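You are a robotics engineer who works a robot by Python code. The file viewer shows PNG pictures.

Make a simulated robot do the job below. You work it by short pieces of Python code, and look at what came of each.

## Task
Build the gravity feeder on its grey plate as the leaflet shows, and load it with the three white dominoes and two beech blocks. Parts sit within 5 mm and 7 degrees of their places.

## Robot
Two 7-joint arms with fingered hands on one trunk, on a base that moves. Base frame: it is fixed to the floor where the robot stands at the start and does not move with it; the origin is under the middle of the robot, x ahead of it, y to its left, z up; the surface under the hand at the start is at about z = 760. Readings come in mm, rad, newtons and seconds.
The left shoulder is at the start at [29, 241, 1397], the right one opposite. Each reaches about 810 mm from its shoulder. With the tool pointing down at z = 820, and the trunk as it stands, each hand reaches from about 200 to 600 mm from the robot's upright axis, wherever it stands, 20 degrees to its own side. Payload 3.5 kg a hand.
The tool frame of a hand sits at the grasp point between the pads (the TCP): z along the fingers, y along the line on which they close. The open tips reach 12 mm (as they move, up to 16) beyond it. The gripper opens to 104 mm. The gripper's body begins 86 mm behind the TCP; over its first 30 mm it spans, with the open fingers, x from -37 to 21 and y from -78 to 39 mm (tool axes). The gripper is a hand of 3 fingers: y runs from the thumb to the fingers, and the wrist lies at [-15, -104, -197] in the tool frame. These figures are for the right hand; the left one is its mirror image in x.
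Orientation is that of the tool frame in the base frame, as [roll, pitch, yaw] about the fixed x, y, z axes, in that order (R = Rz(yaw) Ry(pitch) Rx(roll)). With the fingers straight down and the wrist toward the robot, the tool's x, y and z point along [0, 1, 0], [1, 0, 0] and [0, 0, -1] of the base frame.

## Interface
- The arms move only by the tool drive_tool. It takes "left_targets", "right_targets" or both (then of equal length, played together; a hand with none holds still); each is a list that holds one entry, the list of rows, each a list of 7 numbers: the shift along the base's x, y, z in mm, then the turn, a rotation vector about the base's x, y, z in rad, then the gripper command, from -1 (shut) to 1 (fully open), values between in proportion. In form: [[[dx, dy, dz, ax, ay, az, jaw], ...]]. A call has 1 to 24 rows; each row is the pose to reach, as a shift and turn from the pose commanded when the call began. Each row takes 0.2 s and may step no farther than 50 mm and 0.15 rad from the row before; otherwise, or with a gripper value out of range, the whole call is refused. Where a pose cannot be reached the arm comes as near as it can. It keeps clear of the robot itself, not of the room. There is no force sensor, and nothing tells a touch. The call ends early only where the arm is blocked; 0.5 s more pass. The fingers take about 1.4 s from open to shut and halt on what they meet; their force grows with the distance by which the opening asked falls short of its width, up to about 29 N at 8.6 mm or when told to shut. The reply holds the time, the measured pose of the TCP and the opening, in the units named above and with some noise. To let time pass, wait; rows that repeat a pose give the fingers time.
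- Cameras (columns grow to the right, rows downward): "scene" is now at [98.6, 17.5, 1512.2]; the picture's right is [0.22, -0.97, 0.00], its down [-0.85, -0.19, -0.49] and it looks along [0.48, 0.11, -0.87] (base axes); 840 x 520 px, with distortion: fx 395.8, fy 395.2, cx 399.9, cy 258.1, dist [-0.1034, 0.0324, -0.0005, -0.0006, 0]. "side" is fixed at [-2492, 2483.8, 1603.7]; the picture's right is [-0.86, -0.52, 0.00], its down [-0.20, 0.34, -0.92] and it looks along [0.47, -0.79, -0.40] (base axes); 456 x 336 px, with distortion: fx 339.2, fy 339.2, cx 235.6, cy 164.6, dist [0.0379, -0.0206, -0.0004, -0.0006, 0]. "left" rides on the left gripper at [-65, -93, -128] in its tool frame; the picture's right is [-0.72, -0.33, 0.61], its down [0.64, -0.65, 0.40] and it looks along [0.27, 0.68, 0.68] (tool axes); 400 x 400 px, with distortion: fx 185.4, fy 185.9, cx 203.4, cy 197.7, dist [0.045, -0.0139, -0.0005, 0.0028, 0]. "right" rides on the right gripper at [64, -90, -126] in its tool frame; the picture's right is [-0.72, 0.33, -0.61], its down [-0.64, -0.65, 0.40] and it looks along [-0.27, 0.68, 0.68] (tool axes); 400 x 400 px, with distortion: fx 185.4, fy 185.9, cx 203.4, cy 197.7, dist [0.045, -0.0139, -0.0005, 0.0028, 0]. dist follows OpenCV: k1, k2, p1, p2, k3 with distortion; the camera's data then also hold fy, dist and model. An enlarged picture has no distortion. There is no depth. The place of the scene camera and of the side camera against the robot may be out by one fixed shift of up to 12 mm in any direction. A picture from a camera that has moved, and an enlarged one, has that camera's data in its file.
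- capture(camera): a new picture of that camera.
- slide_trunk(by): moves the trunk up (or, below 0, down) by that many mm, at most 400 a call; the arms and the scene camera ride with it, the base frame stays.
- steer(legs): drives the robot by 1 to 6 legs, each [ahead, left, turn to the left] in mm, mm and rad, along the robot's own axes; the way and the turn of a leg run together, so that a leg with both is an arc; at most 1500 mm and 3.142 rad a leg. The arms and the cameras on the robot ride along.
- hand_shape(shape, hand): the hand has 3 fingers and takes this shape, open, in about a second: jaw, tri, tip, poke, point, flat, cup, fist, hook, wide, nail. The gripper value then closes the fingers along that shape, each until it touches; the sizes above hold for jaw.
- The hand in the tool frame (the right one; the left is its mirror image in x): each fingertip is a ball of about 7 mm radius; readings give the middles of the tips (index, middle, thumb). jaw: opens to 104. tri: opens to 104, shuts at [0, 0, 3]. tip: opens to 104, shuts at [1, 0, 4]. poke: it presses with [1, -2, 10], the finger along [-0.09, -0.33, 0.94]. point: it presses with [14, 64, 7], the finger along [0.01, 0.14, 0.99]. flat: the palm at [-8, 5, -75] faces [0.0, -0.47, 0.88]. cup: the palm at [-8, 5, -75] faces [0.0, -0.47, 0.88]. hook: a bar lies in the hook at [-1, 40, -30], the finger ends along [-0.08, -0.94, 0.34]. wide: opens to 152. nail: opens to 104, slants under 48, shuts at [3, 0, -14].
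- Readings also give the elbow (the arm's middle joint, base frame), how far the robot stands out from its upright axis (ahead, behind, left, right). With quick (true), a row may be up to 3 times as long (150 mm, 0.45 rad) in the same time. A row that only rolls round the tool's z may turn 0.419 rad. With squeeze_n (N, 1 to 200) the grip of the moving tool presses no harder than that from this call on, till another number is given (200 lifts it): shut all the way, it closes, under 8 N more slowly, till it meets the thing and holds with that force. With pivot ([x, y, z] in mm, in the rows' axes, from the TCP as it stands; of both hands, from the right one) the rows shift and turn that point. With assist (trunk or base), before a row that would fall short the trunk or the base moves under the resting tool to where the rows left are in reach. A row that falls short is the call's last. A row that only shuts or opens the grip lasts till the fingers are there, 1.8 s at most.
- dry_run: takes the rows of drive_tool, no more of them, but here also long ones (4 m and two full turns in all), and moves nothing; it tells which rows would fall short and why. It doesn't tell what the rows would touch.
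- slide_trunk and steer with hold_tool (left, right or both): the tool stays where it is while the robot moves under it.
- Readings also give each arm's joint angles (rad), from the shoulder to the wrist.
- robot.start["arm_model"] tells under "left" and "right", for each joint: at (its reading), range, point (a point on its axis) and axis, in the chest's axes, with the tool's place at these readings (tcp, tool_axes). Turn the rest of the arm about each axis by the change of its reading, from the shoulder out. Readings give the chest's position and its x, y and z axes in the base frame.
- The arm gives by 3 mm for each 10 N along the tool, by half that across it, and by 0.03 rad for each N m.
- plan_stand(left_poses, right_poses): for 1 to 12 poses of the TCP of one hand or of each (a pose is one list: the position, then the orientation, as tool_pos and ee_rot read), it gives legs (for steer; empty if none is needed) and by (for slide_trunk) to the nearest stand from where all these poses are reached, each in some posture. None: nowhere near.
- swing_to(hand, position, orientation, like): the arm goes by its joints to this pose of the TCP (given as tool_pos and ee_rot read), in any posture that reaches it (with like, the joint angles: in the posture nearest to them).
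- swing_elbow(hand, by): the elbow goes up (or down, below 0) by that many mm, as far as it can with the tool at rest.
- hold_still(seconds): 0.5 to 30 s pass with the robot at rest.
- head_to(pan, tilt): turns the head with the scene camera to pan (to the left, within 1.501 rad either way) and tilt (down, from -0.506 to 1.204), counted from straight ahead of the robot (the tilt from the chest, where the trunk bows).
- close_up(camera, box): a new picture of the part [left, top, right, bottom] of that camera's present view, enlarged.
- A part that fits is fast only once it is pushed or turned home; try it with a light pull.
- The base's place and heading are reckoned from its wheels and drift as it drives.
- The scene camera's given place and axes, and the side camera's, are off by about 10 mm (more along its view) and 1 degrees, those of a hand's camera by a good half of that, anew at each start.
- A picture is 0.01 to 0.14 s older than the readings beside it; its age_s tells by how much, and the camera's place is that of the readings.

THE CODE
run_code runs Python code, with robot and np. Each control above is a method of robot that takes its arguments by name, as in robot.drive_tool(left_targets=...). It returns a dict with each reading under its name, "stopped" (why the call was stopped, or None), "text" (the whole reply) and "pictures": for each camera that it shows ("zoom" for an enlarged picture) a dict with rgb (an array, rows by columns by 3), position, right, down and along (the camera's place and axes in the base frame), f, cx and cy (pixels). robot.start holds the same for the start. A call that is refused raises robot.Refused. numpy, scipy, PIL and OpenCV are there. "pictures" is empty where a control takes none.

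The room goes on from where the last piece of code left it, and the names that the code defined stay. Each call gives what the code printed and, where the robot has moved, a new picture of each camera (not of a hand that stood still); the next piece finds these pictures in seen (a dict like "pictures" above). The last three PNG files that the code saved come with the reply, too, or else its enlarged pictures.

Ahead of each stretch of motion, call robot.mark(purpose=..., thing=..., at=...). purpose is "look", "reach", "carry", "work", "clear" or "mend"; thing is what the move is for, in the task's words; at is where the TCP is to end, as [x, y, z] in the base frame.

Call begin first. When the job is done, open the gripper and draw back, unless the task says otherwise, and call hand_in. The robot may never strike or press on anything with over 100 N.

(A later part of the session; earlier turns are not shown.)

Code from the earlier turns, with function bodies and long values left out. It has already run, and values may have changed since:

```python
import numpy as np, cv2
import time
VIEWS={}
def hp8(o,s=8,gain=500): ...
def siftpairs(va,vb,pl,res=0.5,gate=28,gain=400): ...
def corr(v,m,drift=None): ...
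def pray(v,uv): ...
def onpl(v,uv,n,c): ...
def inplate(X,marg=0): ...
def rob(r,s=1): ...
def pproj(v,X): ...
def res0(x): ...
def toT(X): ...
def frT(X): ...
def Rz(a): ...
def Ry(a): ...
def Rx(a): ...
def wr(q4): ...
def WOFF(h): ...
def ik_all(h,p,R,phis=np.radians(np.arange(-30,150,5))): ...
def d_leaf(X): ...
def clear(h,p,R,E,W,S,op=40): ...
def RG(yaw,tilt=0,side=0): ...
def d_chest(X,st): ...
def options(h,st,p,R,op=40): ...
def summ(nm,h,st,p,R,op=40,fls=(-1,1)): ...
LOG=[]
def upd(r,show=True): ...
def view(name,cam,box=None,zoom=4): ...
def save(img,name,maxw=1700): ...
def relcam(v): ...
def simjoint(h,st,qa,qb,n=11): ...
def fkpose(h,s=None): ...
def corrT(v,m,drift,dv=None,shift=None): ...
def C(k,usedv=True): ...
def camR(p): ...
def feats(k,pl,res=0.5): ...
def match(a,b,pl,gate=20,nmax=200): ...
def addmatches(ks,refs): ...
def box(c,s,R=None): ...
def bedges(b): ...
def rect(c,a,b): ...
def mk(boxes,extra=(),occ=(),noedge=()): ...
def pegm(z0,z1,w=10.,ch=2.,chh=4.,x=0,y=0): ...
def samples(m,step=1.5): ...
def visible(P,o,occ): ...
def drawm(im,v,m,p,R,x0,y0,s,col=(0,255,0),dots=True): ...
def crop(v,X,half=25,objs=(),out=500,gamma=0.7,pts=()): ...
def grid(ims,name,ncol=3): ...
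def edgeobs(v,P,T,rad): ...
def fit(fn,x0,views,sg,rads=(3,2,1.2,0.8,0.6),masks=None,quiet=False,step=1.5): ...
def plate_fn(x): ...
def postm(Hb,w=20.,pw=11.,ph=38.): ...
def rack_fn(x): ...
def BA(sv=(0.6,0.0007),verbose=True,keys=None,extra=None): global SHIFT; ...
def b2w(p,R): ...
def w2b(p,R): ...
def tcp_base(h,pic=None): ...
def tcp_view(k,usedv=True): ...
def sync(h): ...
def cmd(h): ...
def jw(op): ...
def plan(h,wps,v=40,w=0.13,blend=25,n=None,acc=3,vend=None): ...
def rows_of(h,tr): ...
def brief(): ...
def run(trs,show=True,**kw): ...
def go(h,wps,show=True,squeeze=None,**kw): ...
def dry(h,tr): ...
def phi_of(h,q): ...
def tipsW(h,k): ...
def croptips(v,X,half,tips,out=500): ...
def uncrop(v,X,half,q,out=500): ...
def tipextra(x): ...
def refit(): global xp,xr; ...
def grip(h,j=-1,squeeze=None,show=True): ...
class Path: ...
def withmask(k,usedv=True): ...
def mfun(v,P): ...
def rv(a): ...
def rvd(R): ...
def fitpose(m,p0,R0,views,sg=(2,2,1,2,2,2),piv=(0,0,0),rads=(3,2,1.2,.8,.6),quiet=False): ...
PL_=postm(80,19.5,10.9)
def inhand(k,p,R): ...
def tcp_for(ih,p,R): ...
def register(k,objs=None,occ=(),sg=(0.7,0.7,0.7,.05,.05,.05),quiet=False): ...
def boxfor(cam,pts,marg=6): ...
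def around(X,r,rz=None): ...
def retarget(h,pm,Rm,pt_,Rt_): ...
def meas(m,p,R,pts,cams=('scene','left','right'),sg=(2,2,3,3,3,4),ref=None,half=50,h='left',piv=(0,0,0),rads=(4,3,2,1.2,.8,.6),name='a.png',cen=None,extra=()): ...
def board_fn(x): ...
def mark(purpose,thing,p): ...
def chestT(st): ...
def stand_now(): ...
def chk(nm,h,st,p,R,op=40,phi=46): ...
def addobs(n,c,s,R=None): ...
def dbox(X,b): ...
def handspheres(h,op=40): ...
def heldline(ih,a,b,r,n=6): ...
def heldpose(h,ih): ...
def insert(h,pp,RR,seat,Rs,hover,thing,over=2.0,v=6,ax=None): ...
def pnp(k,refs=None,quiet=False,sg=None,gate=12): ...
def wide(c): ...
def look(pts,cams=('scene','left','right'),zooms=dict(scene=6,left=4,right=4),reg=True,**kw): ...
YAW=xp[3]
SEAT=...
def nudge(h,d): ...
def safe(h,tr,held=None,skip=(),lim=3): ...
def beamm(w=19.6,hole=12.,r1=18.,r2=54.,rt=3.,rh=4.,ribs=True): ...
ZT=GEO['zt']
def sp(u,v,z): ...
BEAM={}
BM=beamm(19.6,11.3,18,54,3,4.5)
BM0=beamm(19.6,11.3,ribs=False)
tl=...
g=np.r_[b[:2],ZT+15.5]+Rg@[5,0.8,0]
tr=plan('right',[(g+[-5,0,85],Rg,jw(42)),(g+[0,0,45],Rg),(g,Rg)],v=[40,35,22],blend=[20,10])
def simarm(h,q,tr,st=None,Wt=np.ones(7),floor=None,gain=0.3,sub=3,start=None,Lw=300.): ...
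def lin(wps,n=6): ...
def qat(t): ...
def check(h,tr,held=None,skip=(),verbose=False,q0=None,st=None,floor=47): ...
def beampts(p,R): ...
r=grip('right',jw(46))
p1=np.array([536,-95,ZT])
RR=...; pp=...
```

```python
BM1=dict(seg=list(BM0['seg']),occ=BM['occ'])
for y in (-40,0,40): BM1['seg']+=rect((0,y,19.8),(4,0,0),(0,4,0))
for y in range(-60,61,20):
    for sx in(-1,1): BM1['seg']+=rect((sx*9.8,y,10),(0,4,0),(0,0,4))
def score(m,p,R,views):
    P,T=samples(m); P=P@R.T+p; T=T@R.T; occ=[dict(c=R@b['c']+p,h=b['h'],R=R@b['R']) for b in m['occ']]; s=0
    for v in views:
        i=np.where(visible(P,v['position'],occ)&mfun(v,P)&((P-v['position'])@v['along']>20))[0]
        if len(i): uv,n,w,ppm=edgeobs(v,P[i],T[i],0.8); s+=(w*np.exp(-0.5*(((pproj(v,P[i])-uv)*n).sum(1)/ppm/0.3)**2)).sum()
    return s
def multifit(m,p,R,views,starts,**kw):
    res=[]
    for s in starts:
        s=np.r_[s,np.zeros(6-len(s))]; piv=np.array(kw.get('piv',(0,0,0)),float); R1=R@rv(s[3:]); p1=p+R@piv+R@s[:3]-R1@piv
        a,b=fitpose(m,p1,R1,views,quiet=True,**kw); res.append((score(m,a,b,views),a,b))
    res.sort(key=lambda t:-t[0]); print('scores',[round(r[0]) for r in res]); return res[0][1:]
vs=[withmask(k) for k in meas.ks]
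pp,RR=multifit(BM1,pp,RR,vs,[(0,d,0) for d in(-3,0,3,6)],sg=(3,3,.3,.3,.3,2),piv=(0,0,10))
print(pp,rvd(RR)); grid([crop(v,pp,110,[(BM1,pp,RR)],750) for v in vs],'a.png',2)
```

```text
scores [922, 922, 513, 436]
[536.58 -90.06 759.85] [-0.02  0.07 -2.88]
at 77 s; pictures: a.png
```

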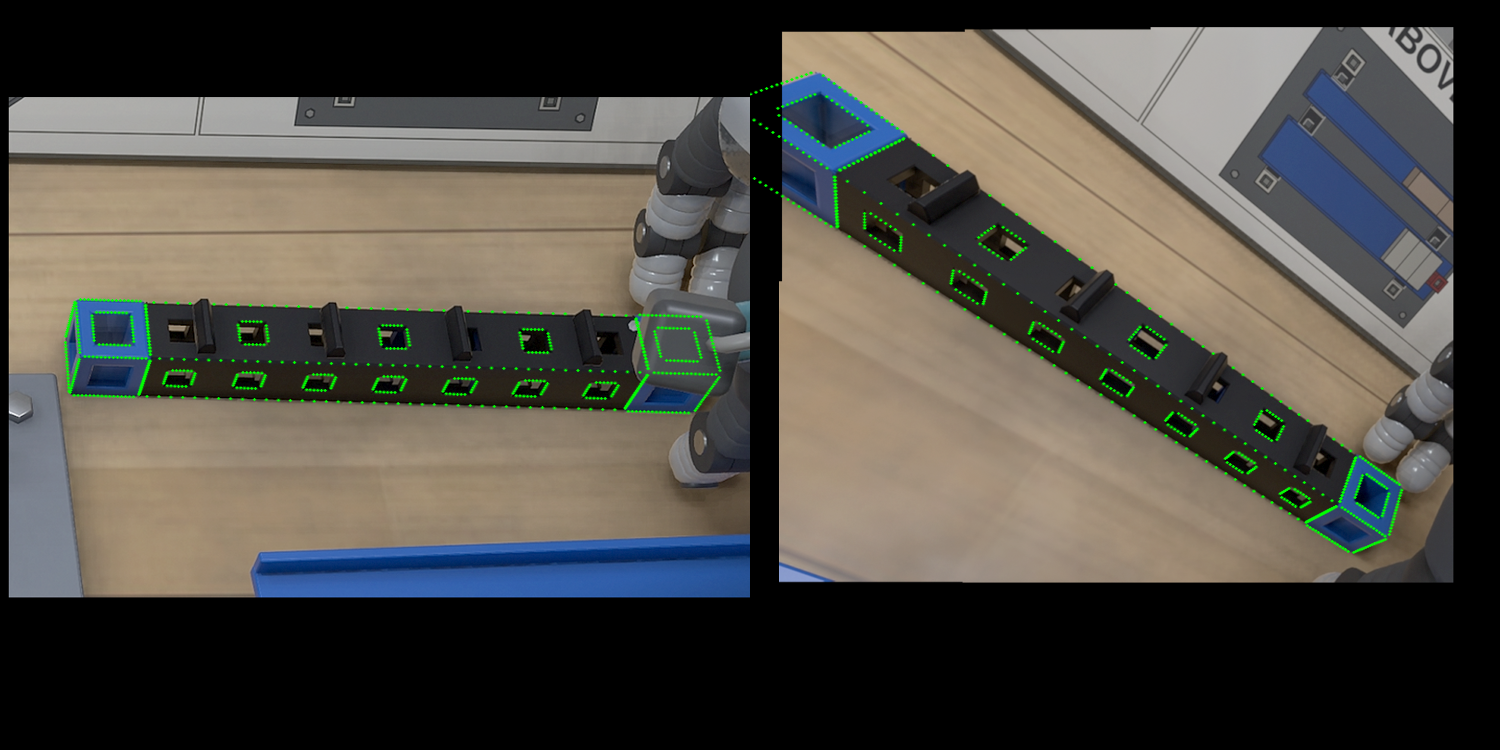

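```python
BEAM['b1']=(pp,RR); nudge('right',[0.3,-0.5,-0.2])
Rg=RG(rvd(RR)[2]); g=np.r_[pp[:2],ZT+15.5]+Rg@[0,0.5,0]
mark('mend','first cross beam',g)
go('right',[(g,Rg,jw(32))],v=25,show=False)
grip('right',squeeze=5)
def measb(p,R,cams=('scene','right'),starts=((0,0,0),),sg=(3,3,1,2,2,2),ref=None,h='right',m=None,pts=None,half=110,piv=(0,0,10),extra=(),name='a.png',rads=(3,2,1.2,.8,.6),out=None):
    m=m or BM1; ks=look(beampts(p,R) if pts is None else pts,cams); vs=[withmask(k) for k in ks]
    pp,RR=multifit(m,p,R,vs,starts,sg=sg,piv=piv,rads=rads); ref=ref or (p,R); print('part-ref',pp-ref[0],rvd(RR@ref[1].T))
    for k in ks:
        if VIEWS[k]['cam']==h: ih=inhand(k,pp,RR); print('tcp-cmd',tcp_view(k)[0]-cmd(h)[0],'inhand',ih[0],rvd(RG(0)@ih[1])); measb.ih=ih
    grid([crop(v,pp+RR@np.array(piv),half,[(m,pp,RR)]+list(extra),out or min(750,1700//len(vs))) for v in vs],name,len(vs)); measb.ks=ks; return pp,RR
pp,RR=measb(*BEAM['b1'],starts=[(0,d,0) for d in(-4,0,4)])
```

```text
left cmd [438.53 419.72 932.  ] err [-0.07  2.18  0.3 ] [-0.2   0.17 -0.09] w 38.7 tips [[-5.7, 28.2, 3.5], [12.3, 27.7, 4.2], [0.7, -29.2, 2.8]] q [ 0.8   1.06 -0.55  1.79  1.78 -1.5  -1.05] elb [ 200.  628. 1072.]
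right cmd [537.08 -90.09 775.28] err [-1.27 -0.73 -0.38] [ 0.29  0.13 -0.34] w 15.4 tips [[6.5, 12.5, 4.6], [-10.8, 13.9, 4.1], [-0.1, -17.2, 4.1]] q [ 0.42  0.39 -0.43  1.77  0.16 -1.29  0.54] elb [ 184. -217.  920.]
t 80.0 chest [  58.84  129.57 1187.1 ] stopped None
pnp sw69 1800 [ 0.08  0.03 -0.14  0.01 -0.01  0.  ] sd [0.13 0.12 0.1 ] med 0.17
pnp rw71 1462 [ 0.51  0.71  1.25 -0.03  0.04 -0.  ] sd [0.04 0.07 0.08] med 0.24
scores [749, 323, 304]
part-ref [-2.43  0.16 -0.17] [-0.06  0.32  0.42]
tcp-cmd [-0.29 -0.84 -0.5 ] inhand [ 0.85 -2.67 15.1 ] [-0.21  0.29  0.66]
at 80 s; pictures: scene, right, side, a.png
```

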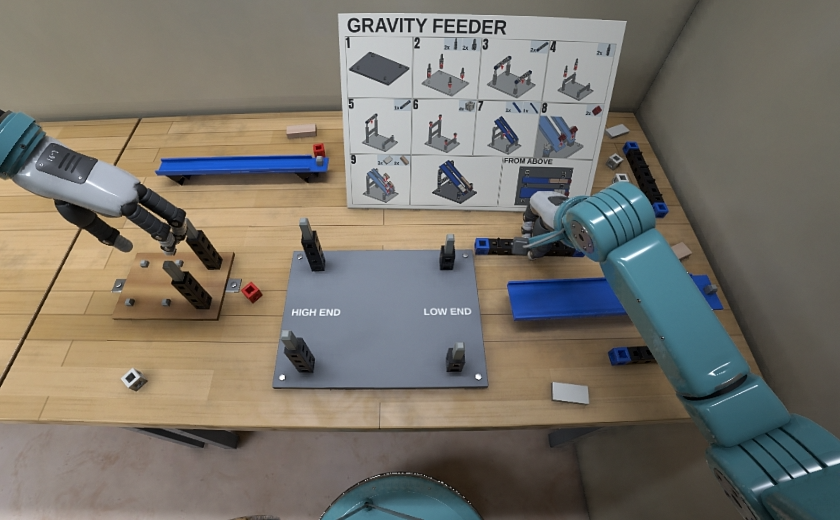

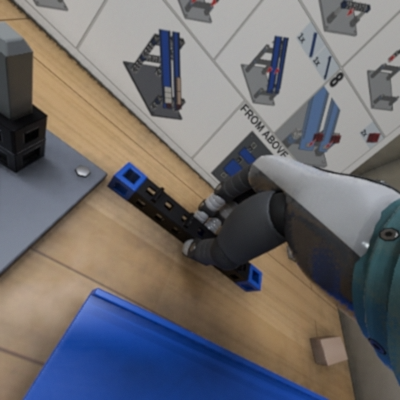

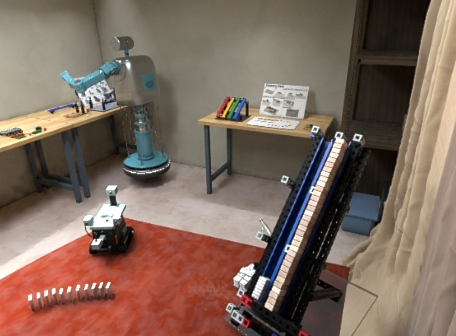

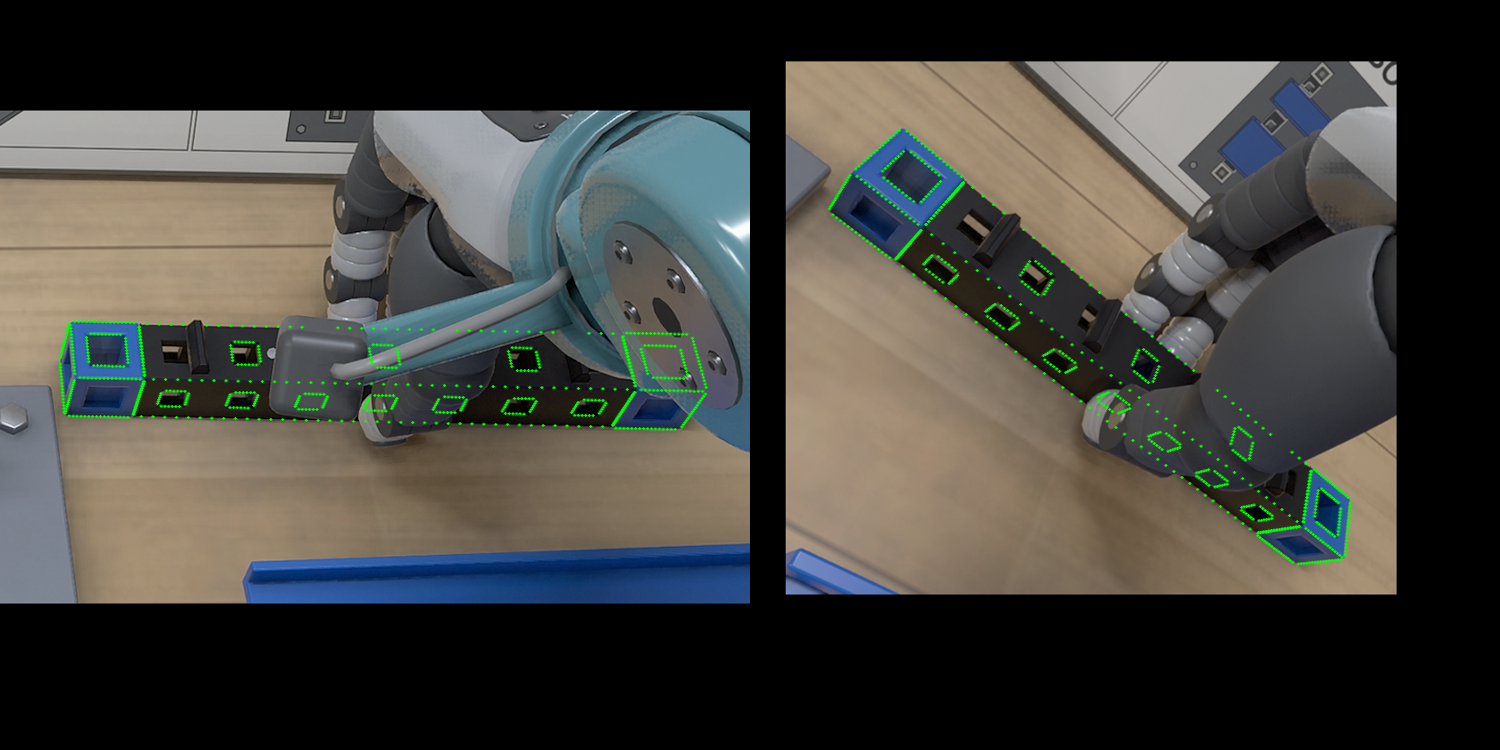

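```python
IHR=measb.ih
HI=(SEAT['FL']+SEAT['NL'])/2+[0,0,80]; LO=(SEAT['FR']+SEAT['NR'])/2+[0,0,40]; RB=Rz(YAW+90)
ph,Rh=tcp_for(IHR,HI+[0,0,44.5],RB)
p0,R0=cmd('right')
tr=plan('right',[(p0+[0,0,30],R0),([520,-70,900],RG(10)),([450,150,932],RG(75)),(ph+[0,0,18],Rh),(ph,Rh)],v=[20,40,45,40,15],blend=[10,40,40,8])
safe('right',tr,heldline(IHR,(0,-82,10),(0,82,10),12,12),lim=2)
mark('carry','first cross beam',ph-[0,0,44.5]); run({'right':tr})
pe,Re=heldpose('right',IHR)
POSTS=[(PL_,SEAT[n],Rz(YAW)) for n in('FL','NL')]
pp,RR=measb(pe,Re,('scene','right','left'),starts=[(0,d,0) for d in(-3,0,3)],ref=(HI,RB),extra=POSTS)
```

```text
19 rows, end phi 47 q [ 1.04 -0.   -1.01  1.56  1.04 -1.38 -0.33] {'mg': (0.4, 18), 'leaf': (52.17, 0), 'table': (4.58, 0), 'FL': (4.13, 18), 'NL': (4.13, 18), 'FR': (25.35, 3), 'wide': (32.89, 0)}
left cmd [438.53 419.72 932.  ] err [0.03 2.17 0.3 ] [-0.2   0.17 -0.09] w 38.7 tips [[-5.7, 28.2, 3.5], [12.3, 27.7, 4.2], [0.7, -29.2, 2.8]] q [ 0.8   1.06 -0.55  1.79  1.78 -1.5  -1.05] elb [ 200.  628. 1072.]
right cmd [425.82 253.41 908.89] err [ 0.42 -0.12  0.31] [-0.08  0.24  0.03] w 17.0 tips [[5.9, 14.3, 3.6], [-10.8, 13.9, 4.1], [-0.1, -17.2, 4.1]] q [ 1.   -0.03 -0.96  1.57  1.   -1.43 -0.35] elb [ 316.  -84. 1000.]
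t 84.2 chest [  58.85  129.67 1187.  ] stopped None
pnp sw73 1722 [ 0.05  0.05 -0.22 -0.   -0.01  0.  ] sd [0.12 0.11 0.1 ] med 0.17
pnp rw75 900 [ 0.6  -0.45 -0.65 -0.04 -0.05 -0.04] sd [0.13 0.14 0.12] med 0.19
pnp lw77 738 [-1.5  -1.53 -0.94 -0.02 -0.08  0.03] sd [0.18 0.19 0.15] med 0.25
scores [644, 610, 373]
part-ref [-1.11  0.24 44.27] [-0.52 -0.09 -0.89]
tcp-cmd [-0.93  1.19 -0.11] inhand [ 0.99 -3.59 15.23] [-0.44  0.72 -0.27]
at 84 s; pictures: scene, right, side, a.png
```

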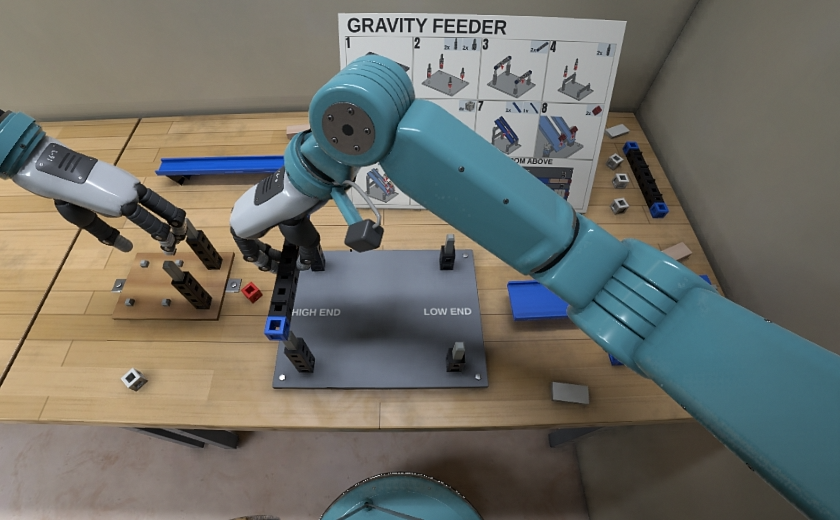

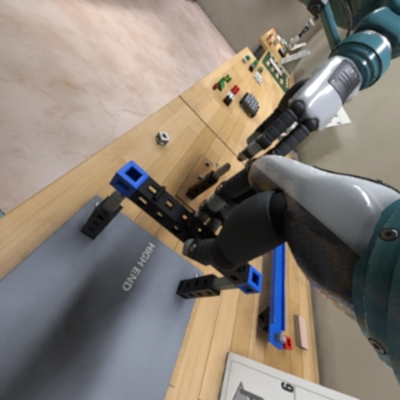

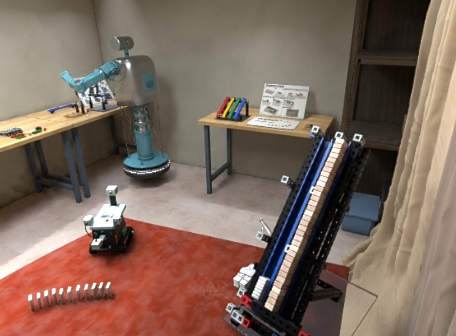

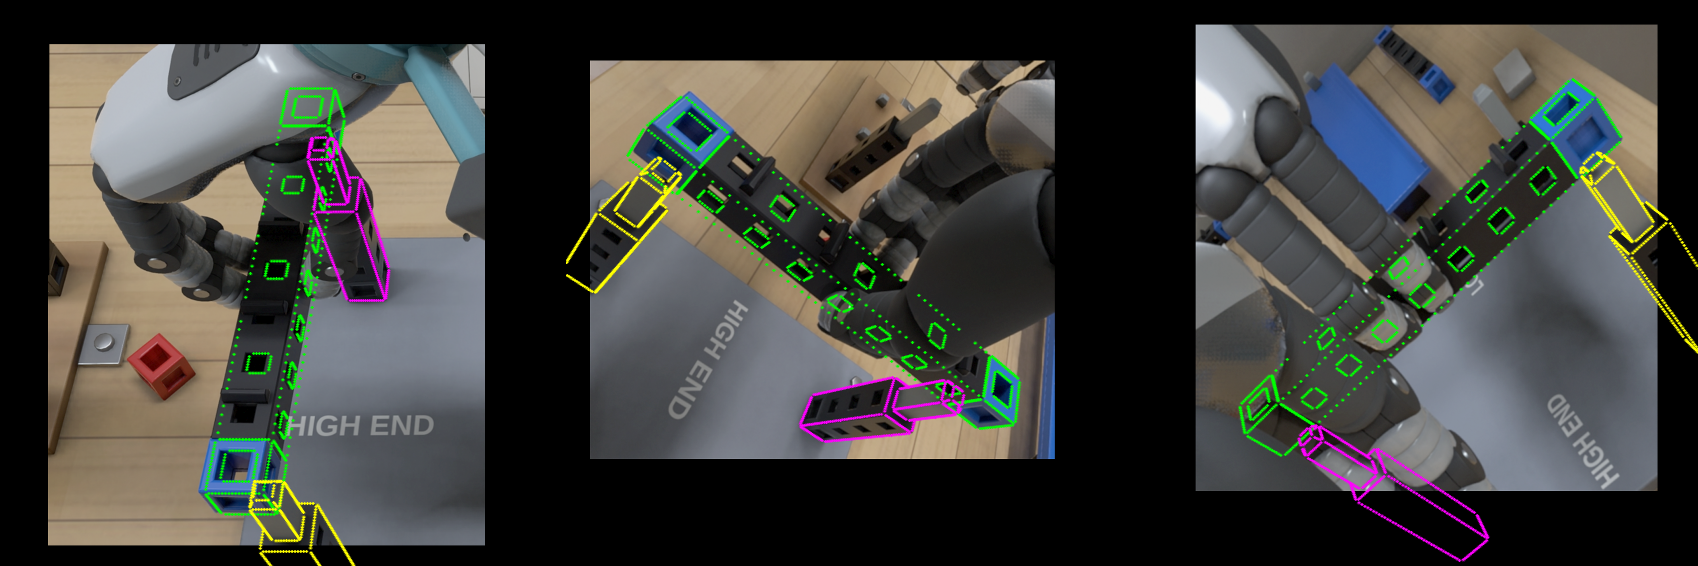

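```python
def ends(pp,RR,ks,extra,name='a.png'):
    grid([crop(C(k),pp+RR@[0,y,5],24,[(BM1,pp,RR)]+extra,520) for y in(80,-80) for k in ks],name,len(ks))
ends(pp,RR,measb.ks,POSTS)
for k in measb.ks:
    a,b=multifit(BM1,pp,RR,[withmask(k)],[(0,0,0),(1.5,0,0),(-1.5,0,0)],sg=(2,2,.2,1,1,1),piv=(0,0,10)); print(k,a-HI,rvd(b@RB.T))
```

```text
scores [310, 310, 162]
s74 [-0.94  1.25 44.25] [-0.54  0.06 -1.7 ]
scores [392, 391, 245]
r76 [-0.94  1.6  44.38] [-0.55  0.17 -1.84]
scores [269, 269, 269]
l78 [-1.21 -0.05 44.25] [-0.95  0.05 -1.31]
at 84 s; pictures: a.png
```

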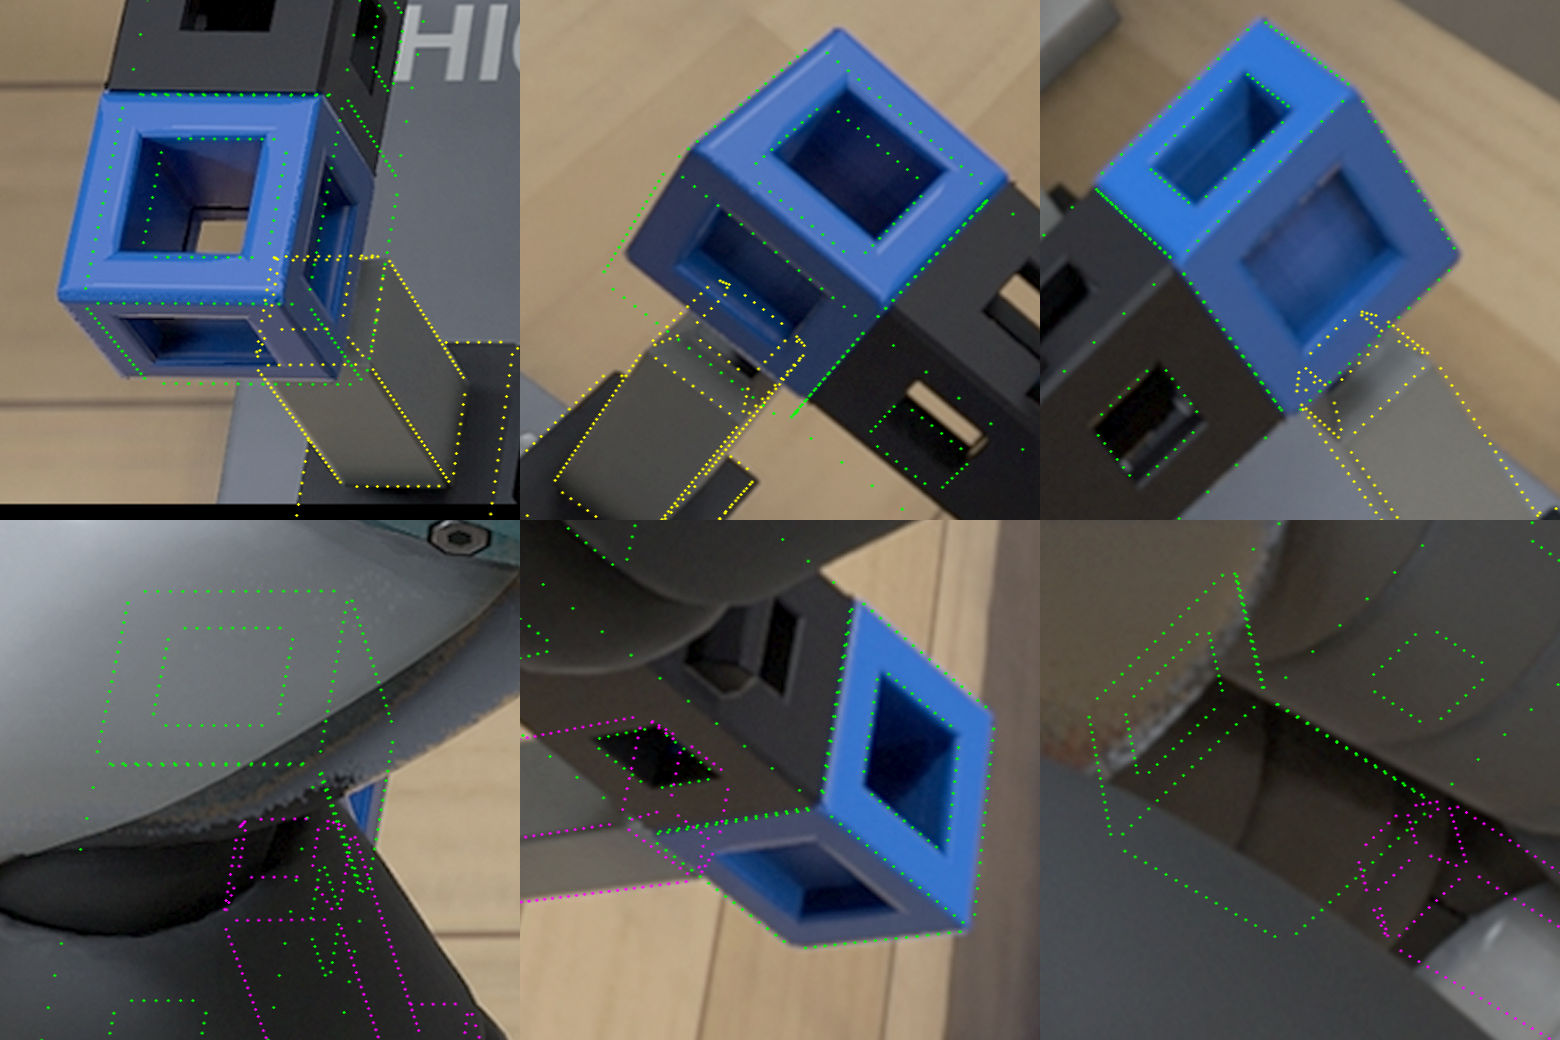

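```python
RNG=np.random.default_rng(0)
def robfit(m,p,R,views,sg=(3,3,2,2,2,2),piv=(0,0,0),n=8,spread=None,rounds=2):
    piv=np.array(piv,float); sp=np.array(spread if spread is not None else np.array(sg)*0.55,float); best=None; c0=p+R@piv; R00=R; sc=[]
    for rd in range(rounds):
        for i in range(n):
            d=RNG.normal(size=6)*sp*(0 if (i==0) else 1)*(1 if rd==0 else 0.6); R1=rv(d[3:])@R; p1=p+R@piv+d[:3]-R1@piv
            a,b=fitpose(m,p1,R1,views,sg=sg,piv=piv,quiet=True,rads=(3,2,1.2,.8,.6) if i%2==0 else (1.8,1.2,.8,.6)); s=score(m,a,b,views); sc.append(round(s))
            if best is None or s>best[0]: best=(s,a,b)
        p,R=best[1:]
    print('scores',sorted(sc)[::-1][:10]); return best[1:]
t=time.time(); vs=[withmask(k) for k in measb.ks]
pp,RR=robfit(BM1,pp,RR,vs,piv=(0,0,10)); print(pp-HI,rvd(RR@RB.T),time.time()-t)
ends(pp,RR,measb.ks,POSTS)
```

```text
scores [923, 923, 923, 923, 922, 922, 921, 740, 737, 683]
[-1.11  1.11 44.81] [-0.82  0.34 -1.64] 7.642907381057739
at 84 s; pictures: a.png
```

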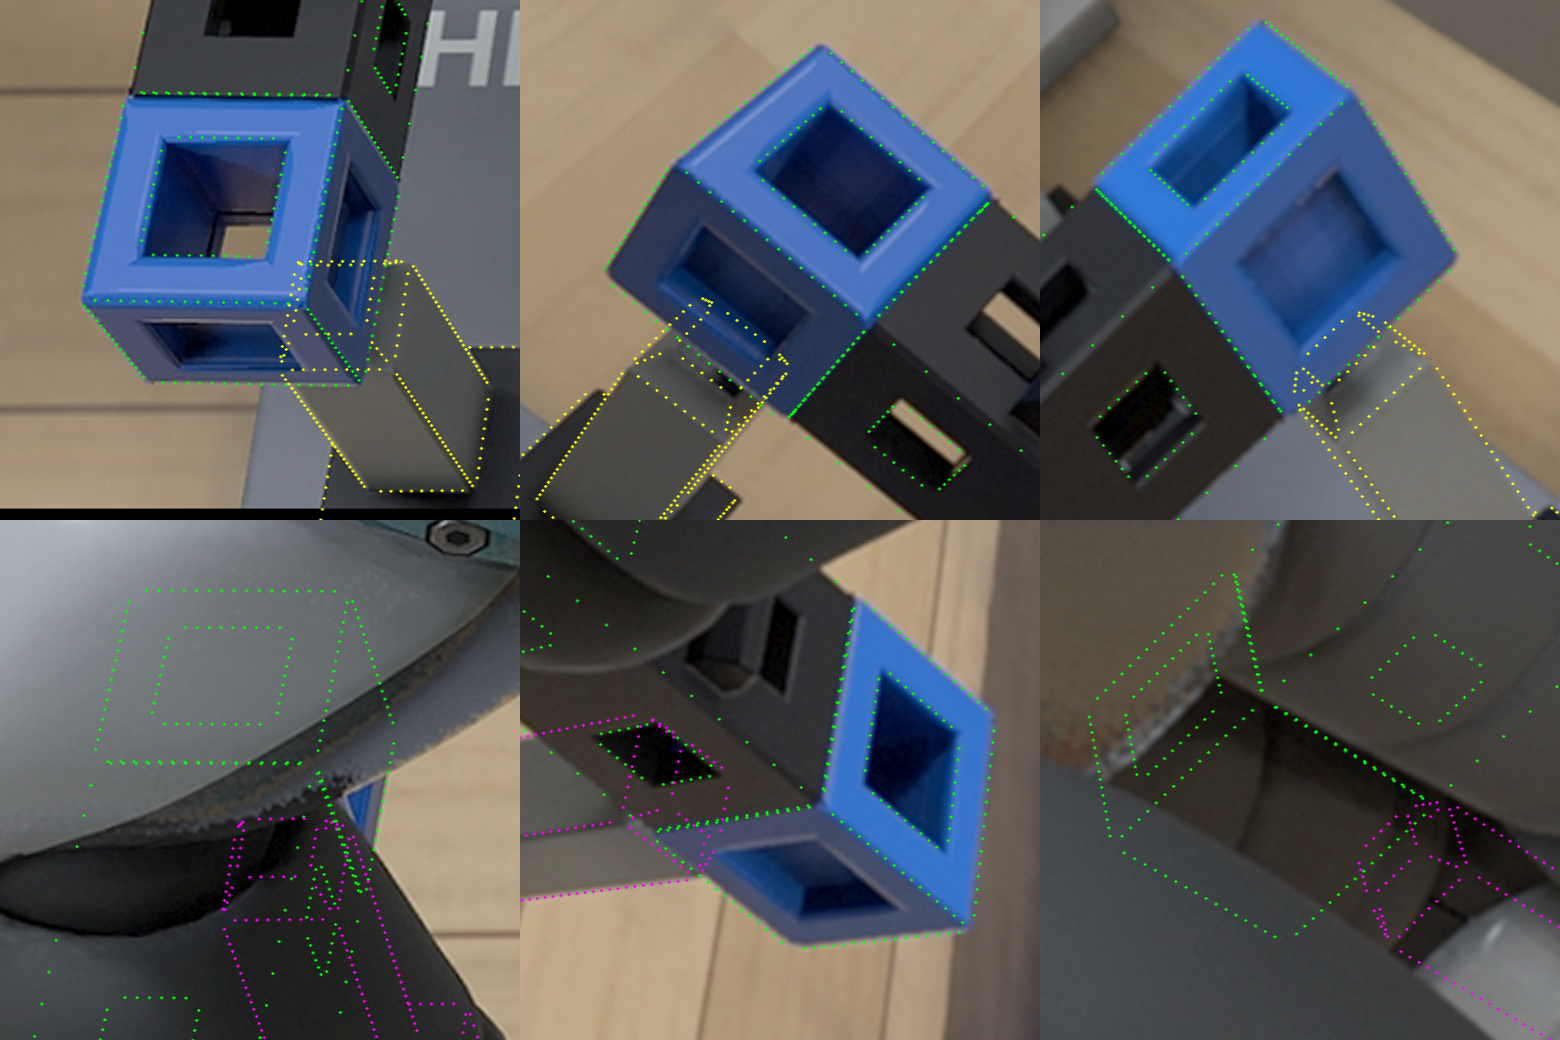

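```python
def measb(p,R,cams=('scene','right'),sg=(3,3,2,2,2,2),ref=None,h='right',m=None,pts=None,half=110,piv=(0,0,10),extra=(),name='a.png',out=None,n=8,spread=None,show=True):
    m=m or BM1; ks=look(beampts(p,R) if pts is None else pts,cams); vs=[withmask(k) for k in ks]
    pp,RR=robfit(m,p,R,vs,sg=sg,piv=piv,n=n,spread=spread); ref=ref or (p,R); print('part-ref',pp-ref[0],rvd(RR@ref[1].T))
    for k in ks:
        if VIEWS[k]['cam']==h: ih=inhand(k,pp,RR); print('tcp-cmd',tcp_view(k)[0]-cmd(h)[0],'inhand',ih[0],rvd(RG(0)@ih[1])); measb.ih=ih
    if show: grid([crop(v,pp+RR@np.array(piv),half,[(m,pp,RR)]+list(extra),out or min(750,1700//len(vs))) for v in vs],name,len(vs))
    measb.ks=ks; return pp,RR
pc,Rc=retarget('right',pp,RR,HI,RB)
mark('work','first cross beam onto the long posts',pc)
go('right',[(pc+[0,0,41],Rc),(pc+[0,0,27],Rc)],v=[2,4],w=0.02,blend=1,acc=1)
pp,RR=measb(HI+[0,0,27],RB,('scene','right','left'),ref=(HI,RB),show=False); ends(pp,RR,measb.ks,POSTS)
```

```text
left cmd [438.53 419.72 932.  ] err [0.03 2.17 0.3 ] [-0.2   0.17 -0.09] w 38.7 tips [[-5.7, 28.2, 3.5], [12.3, 27.7, 4.2], [0.7, -29.2, 2.8]] q [ 0.8   1.06 -0.55  1.79  1.78 -1.5  -1.05] elb [ 200.  628. 1072.]
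right cmd [426.81 252.15 891.11] err [-0.26  0.4   0.79] [-0.05 -0.05 -0.12] w 14.8 tips [[5.9, 14.3, 3.6], [-10.8, 13.9, 4.1], [-0.1, -17.2, 4.1]] q [ 0.97 -0.01 -0.97  1.55  1.   -1.38 -0.42] elb [312. -87. 993.]
t 85.8 chest [  58.84  129.57 1187.  ] stopped None
pnp sw79 1696 [ 0.07  0.08 -0.22  0.   -0.01  0.  ] sd [0.12 0.11 0.1 ] med 0.18
pnp rw81 900 [-1.95 -0.53  0.38  0.02 -0.04 -0.08] sd [0.13 0.13 0.12] med 0.19
pnp lw83 752 [-1.51 -1.54 -0.97 -0.02 -0.09  0.03] sd [0.17 0.2  0.15] med 0.25
scores [938, 938, 937, 936, 936, 936, 935, 934, 921, 771]
part-ref [ 0.55  0.15 26.56] [ 0.76 -1.15  0.67]
tcp-cmd [-0.76  1.19 -0.01] inhand [ 0.67 -2.66 15.22] [-1.03  0.4  -0.16]
at 86 s; pictures: scene, right, side, a.png
```

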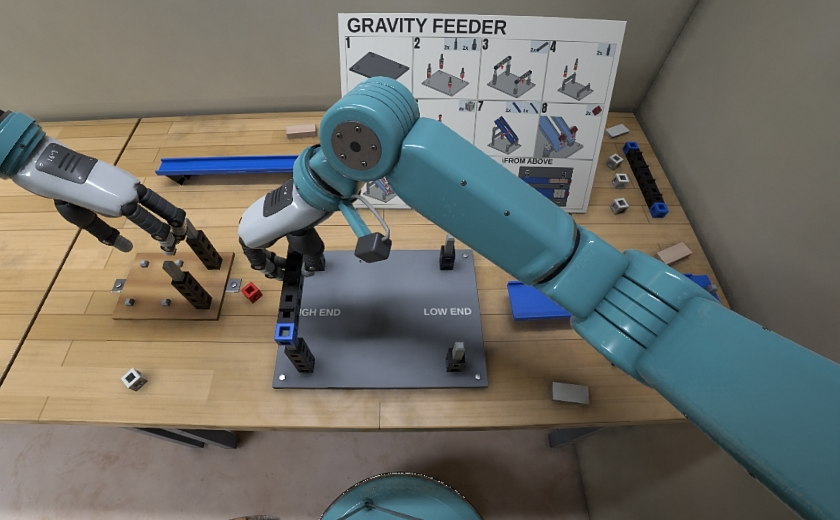

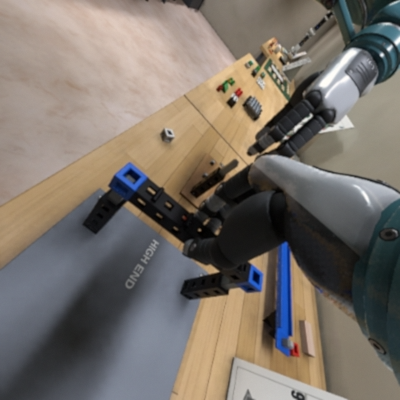

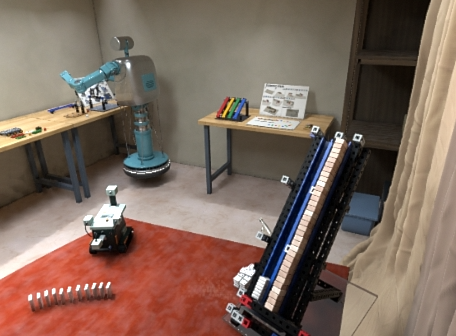

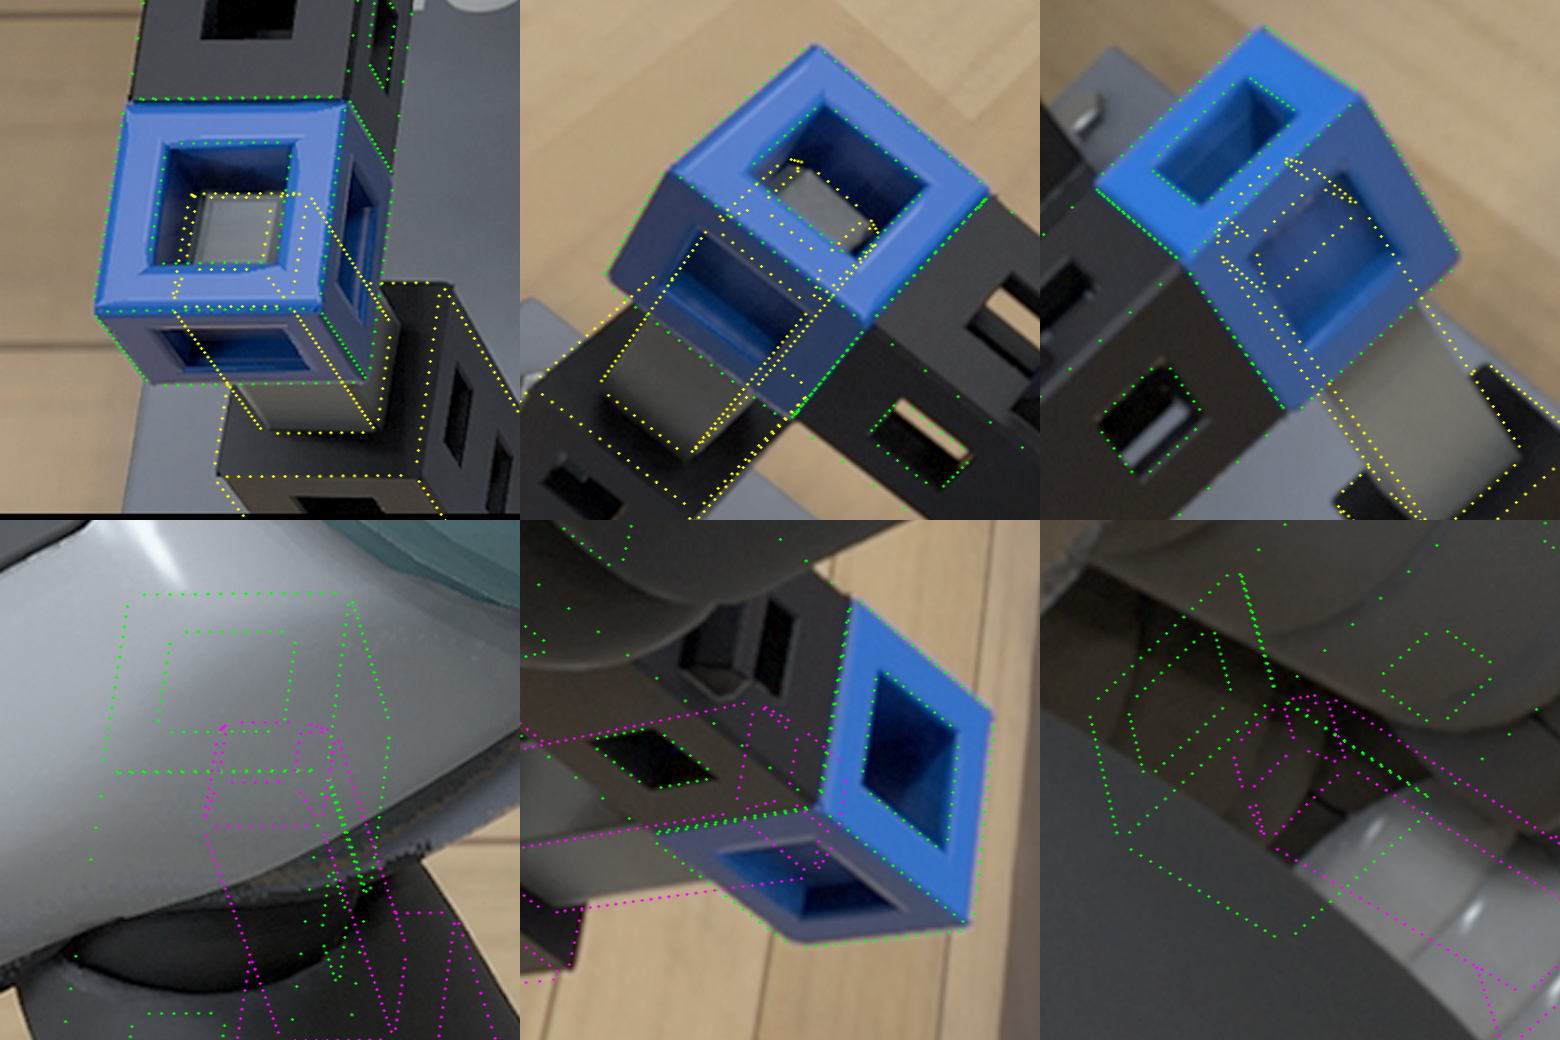

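```python
pc,Rc=retarget('right',pp,RR,HI,RB)
go('right',[(pc+[0,0,23],Rc),(pc+[0,0,-1.5],Rc)],v=[3,6],w=0.02,blend=1,acc=2)
pp,RR=measb(HI,RB,('scene','right','left'),ref=(HI,RB),show=False); ends(pp,RR,measb.ks,POSTS)
```

```text
left cmd [438.53 419.72 932.  ] err [-0.18  2.1   0.4 ] [-0.21  0.06 -0.09] w 38.7 tips [[-5.7, 28.2, 3.5], [12.3, 27.7, 4.2], [0.7, -29.2, 2.8]] q [ 0.8   1.06 -0.55  1.79  1.78 -1.5  -1.05] elb [ 200.  628. 1072.]
right cmd [426.58 252.18 863.01] err [-0.24  1.1   1.79] [ 0.3  -0.06 -0.03] w 15.3 tips [[5.3, 13.5, 3.5], [-10.8, 13.9, 4.1], [-1.0, -16.9, 3.4]] q [ 0.94 -0.01 -0.99  1.5   0.99 -1.33 -0.45] elb [306. -85. 986.]
t 87.4 chest [  58.63  129.5  1187.1 ] stopped None
pnp sw85 1756 [ 0.1   0.05 -0.23  0.   -0.01  0.  ] sd [0.12 0.11 0.1 ] med 0.18
pnp rw87 889 [-1.85 -1.64  0.2  -0.07 -0.02  0.01] sd [0.15 0.12 0.12] med 0.2
pnp lw89 759 [-1.51 -1.56 -0.92 -0.02 -0.09  0.03] sd [0.17 0.22 0.15] med 0.26
scores [905, 904, 904, 903, 903, 902, 902, 747, 703, 586]
part-ref [ 0.24  0.51 -0.07] [-0.92 -0.2   0.58]
tcp-cmd [-0.95  1.85  0.78] inhand [ 0.29 -2.88 14.55] [-1.04  1.7   0.25]
at 87 s; pictures: scene, right, side, a.png
```

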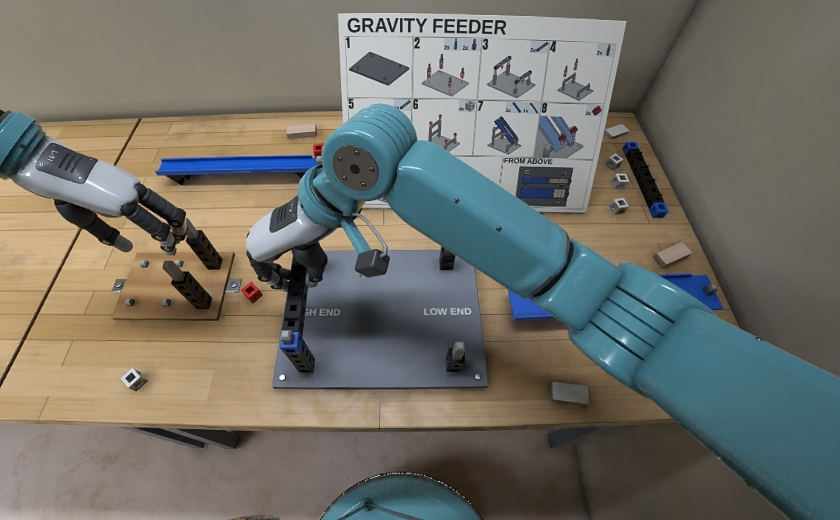

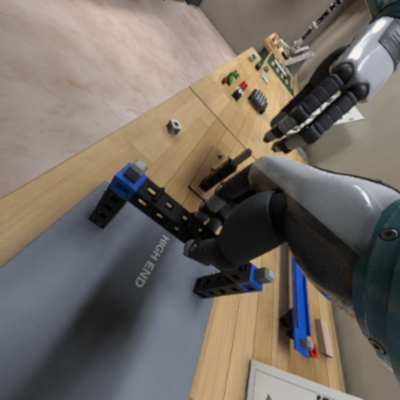

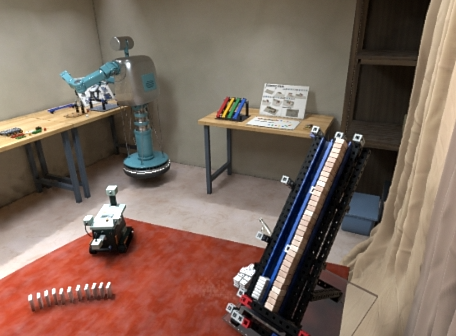

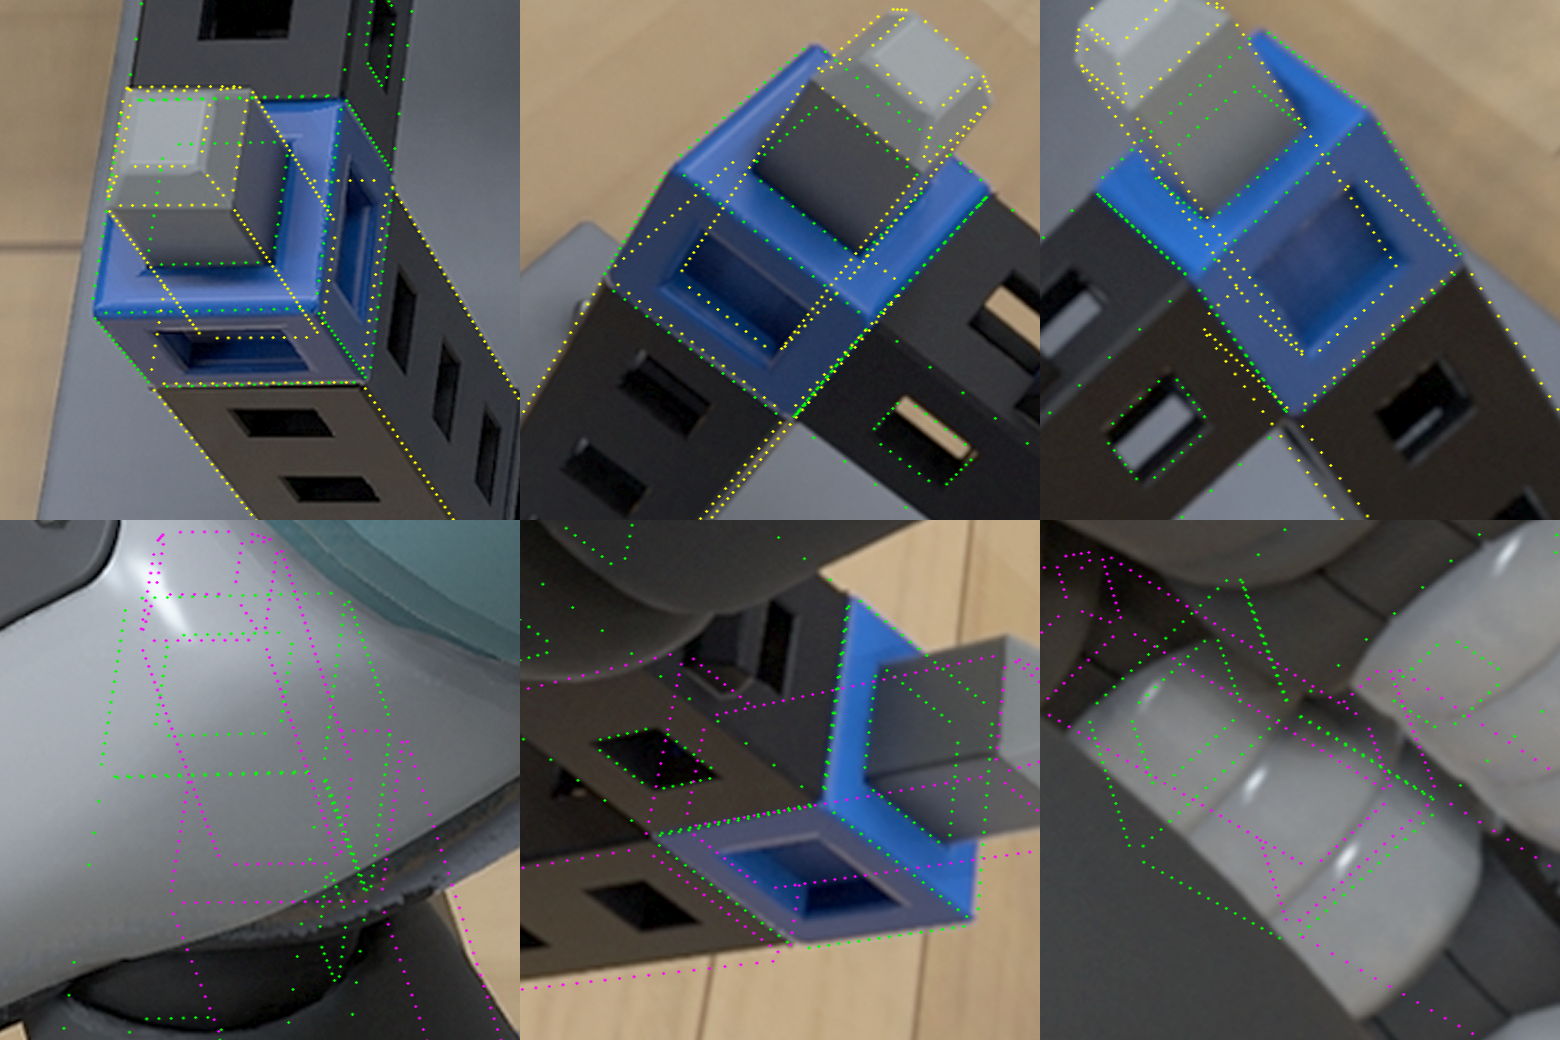

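```python
addobs('hibeam',HI+[0,0,12],(180,20,25))
mark('clear','first cross beam',pc+[0,0,50]); grip('right',jw(40),show=False)
b,Rb=BEAM['b2']; Rg=RG(rvd(Rb)[2]); g=np.r_[b[:2],ZT+15.5]+Rg@[0,1.5,0]
for via in ([([425,215,905],None),([400,-60,885],RG(35)),(g+[0,15,60],Rg),(g,Rg)],[([425,215,905],None),([420,60,890],RG(20)),([380,-150,850],Rg),(g+[0,0,35],Rg),(g,Rg)],[([425,215,905],None),([420,-100,870],RG(70)),(g+[0,20,50],Rg),(g,Rg)]):
    tr=plan('right',[([pc[0],pc[1],900],None)]+via,v=45,blend=25); check('right',tr,floor=None); check('right',tr,floor=47)
```

```text
17 rows, end phi 74 q [-0.56  0.94  0.22  2.18  0.57 -0.82  0.48] {'mg': (0.08, 11), 'wall': (-39.45, 12), 'table': (4.0, 16), 'FL': (51.48, 1), 'NL': (59.0, 1), 'NR': (53.43, 6), 'wide': (9.31, 16), 'hibeam': (9.16, 0)}
17 rows, end phi 88 q [-0.64  1.15  0.16  2.18  0.46 -0.7   0.77] {'mg': (0.08, 11), 'wall': (-63.46, 12), 'table': (4.0, 16), 'FL': (51.48, 1), 'NL': (59.0, 1), 'NR': (53.43, 6), 'wide': (9.31, 16), 'hibeam': (9.16, 0)}
22 rows, end phi 88 q [-0.64  1.15  0.16  2.18  0.46 -0.71  0.76] {'mg': (0.04, 15), 'wall': (-50.7, 19), 'table': (4.0, 21), 'FL': (51.52, 1), 'NL': (59.01, 2), 'FR': (52.32, 11), 'NR': (44.1, 12), 'wide': (9.31, 21), 'hibeam': (9.14, 0)}
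22 rows, end phi 117 q [-0.25  1.59 -0.51  2.18  0.04 -0.58  1.54] {'mg': (0.04, 15), 'wall': (-70.94, 21), 'table': (4.0, 21), 'FL': (51.52, 1), 'NL': (59.01, 2), 'FR': (52.32, 11), 'NR': (44.1, 12), 'wide': (9.31, 21), 'hibeam': (9.14, 0)}
22 rows, end phi 67 q [-0.53  0.85  0.25  2.18  0.6  -0.87  0.36] {'mg': (0.18, 18), 'wall': (-46.79, 14), 'table': (4.0, 21), 'FL': (51.55, 1), 'NL': (59.02, 2), 'FR': (57.24, 6), 'wide': (9.31, 21), 'hibeam': (9.13, 0)}
22 rows, end phi 88 q [-0.64  1.15  0.16  2.18  0.46 -0.7   0.76] {'mg': (0.18, 18), 'wall': (-69.54, 16), 'table': (4.0, 21), 'FL': (51.55, 1), 'NL': (59.02, 2), 'FR': (57.24, 6), 'wide': (9.31, 21), 'hibeam': (9.13, 0)}
at 89 s; pictures: scene, right, side
```

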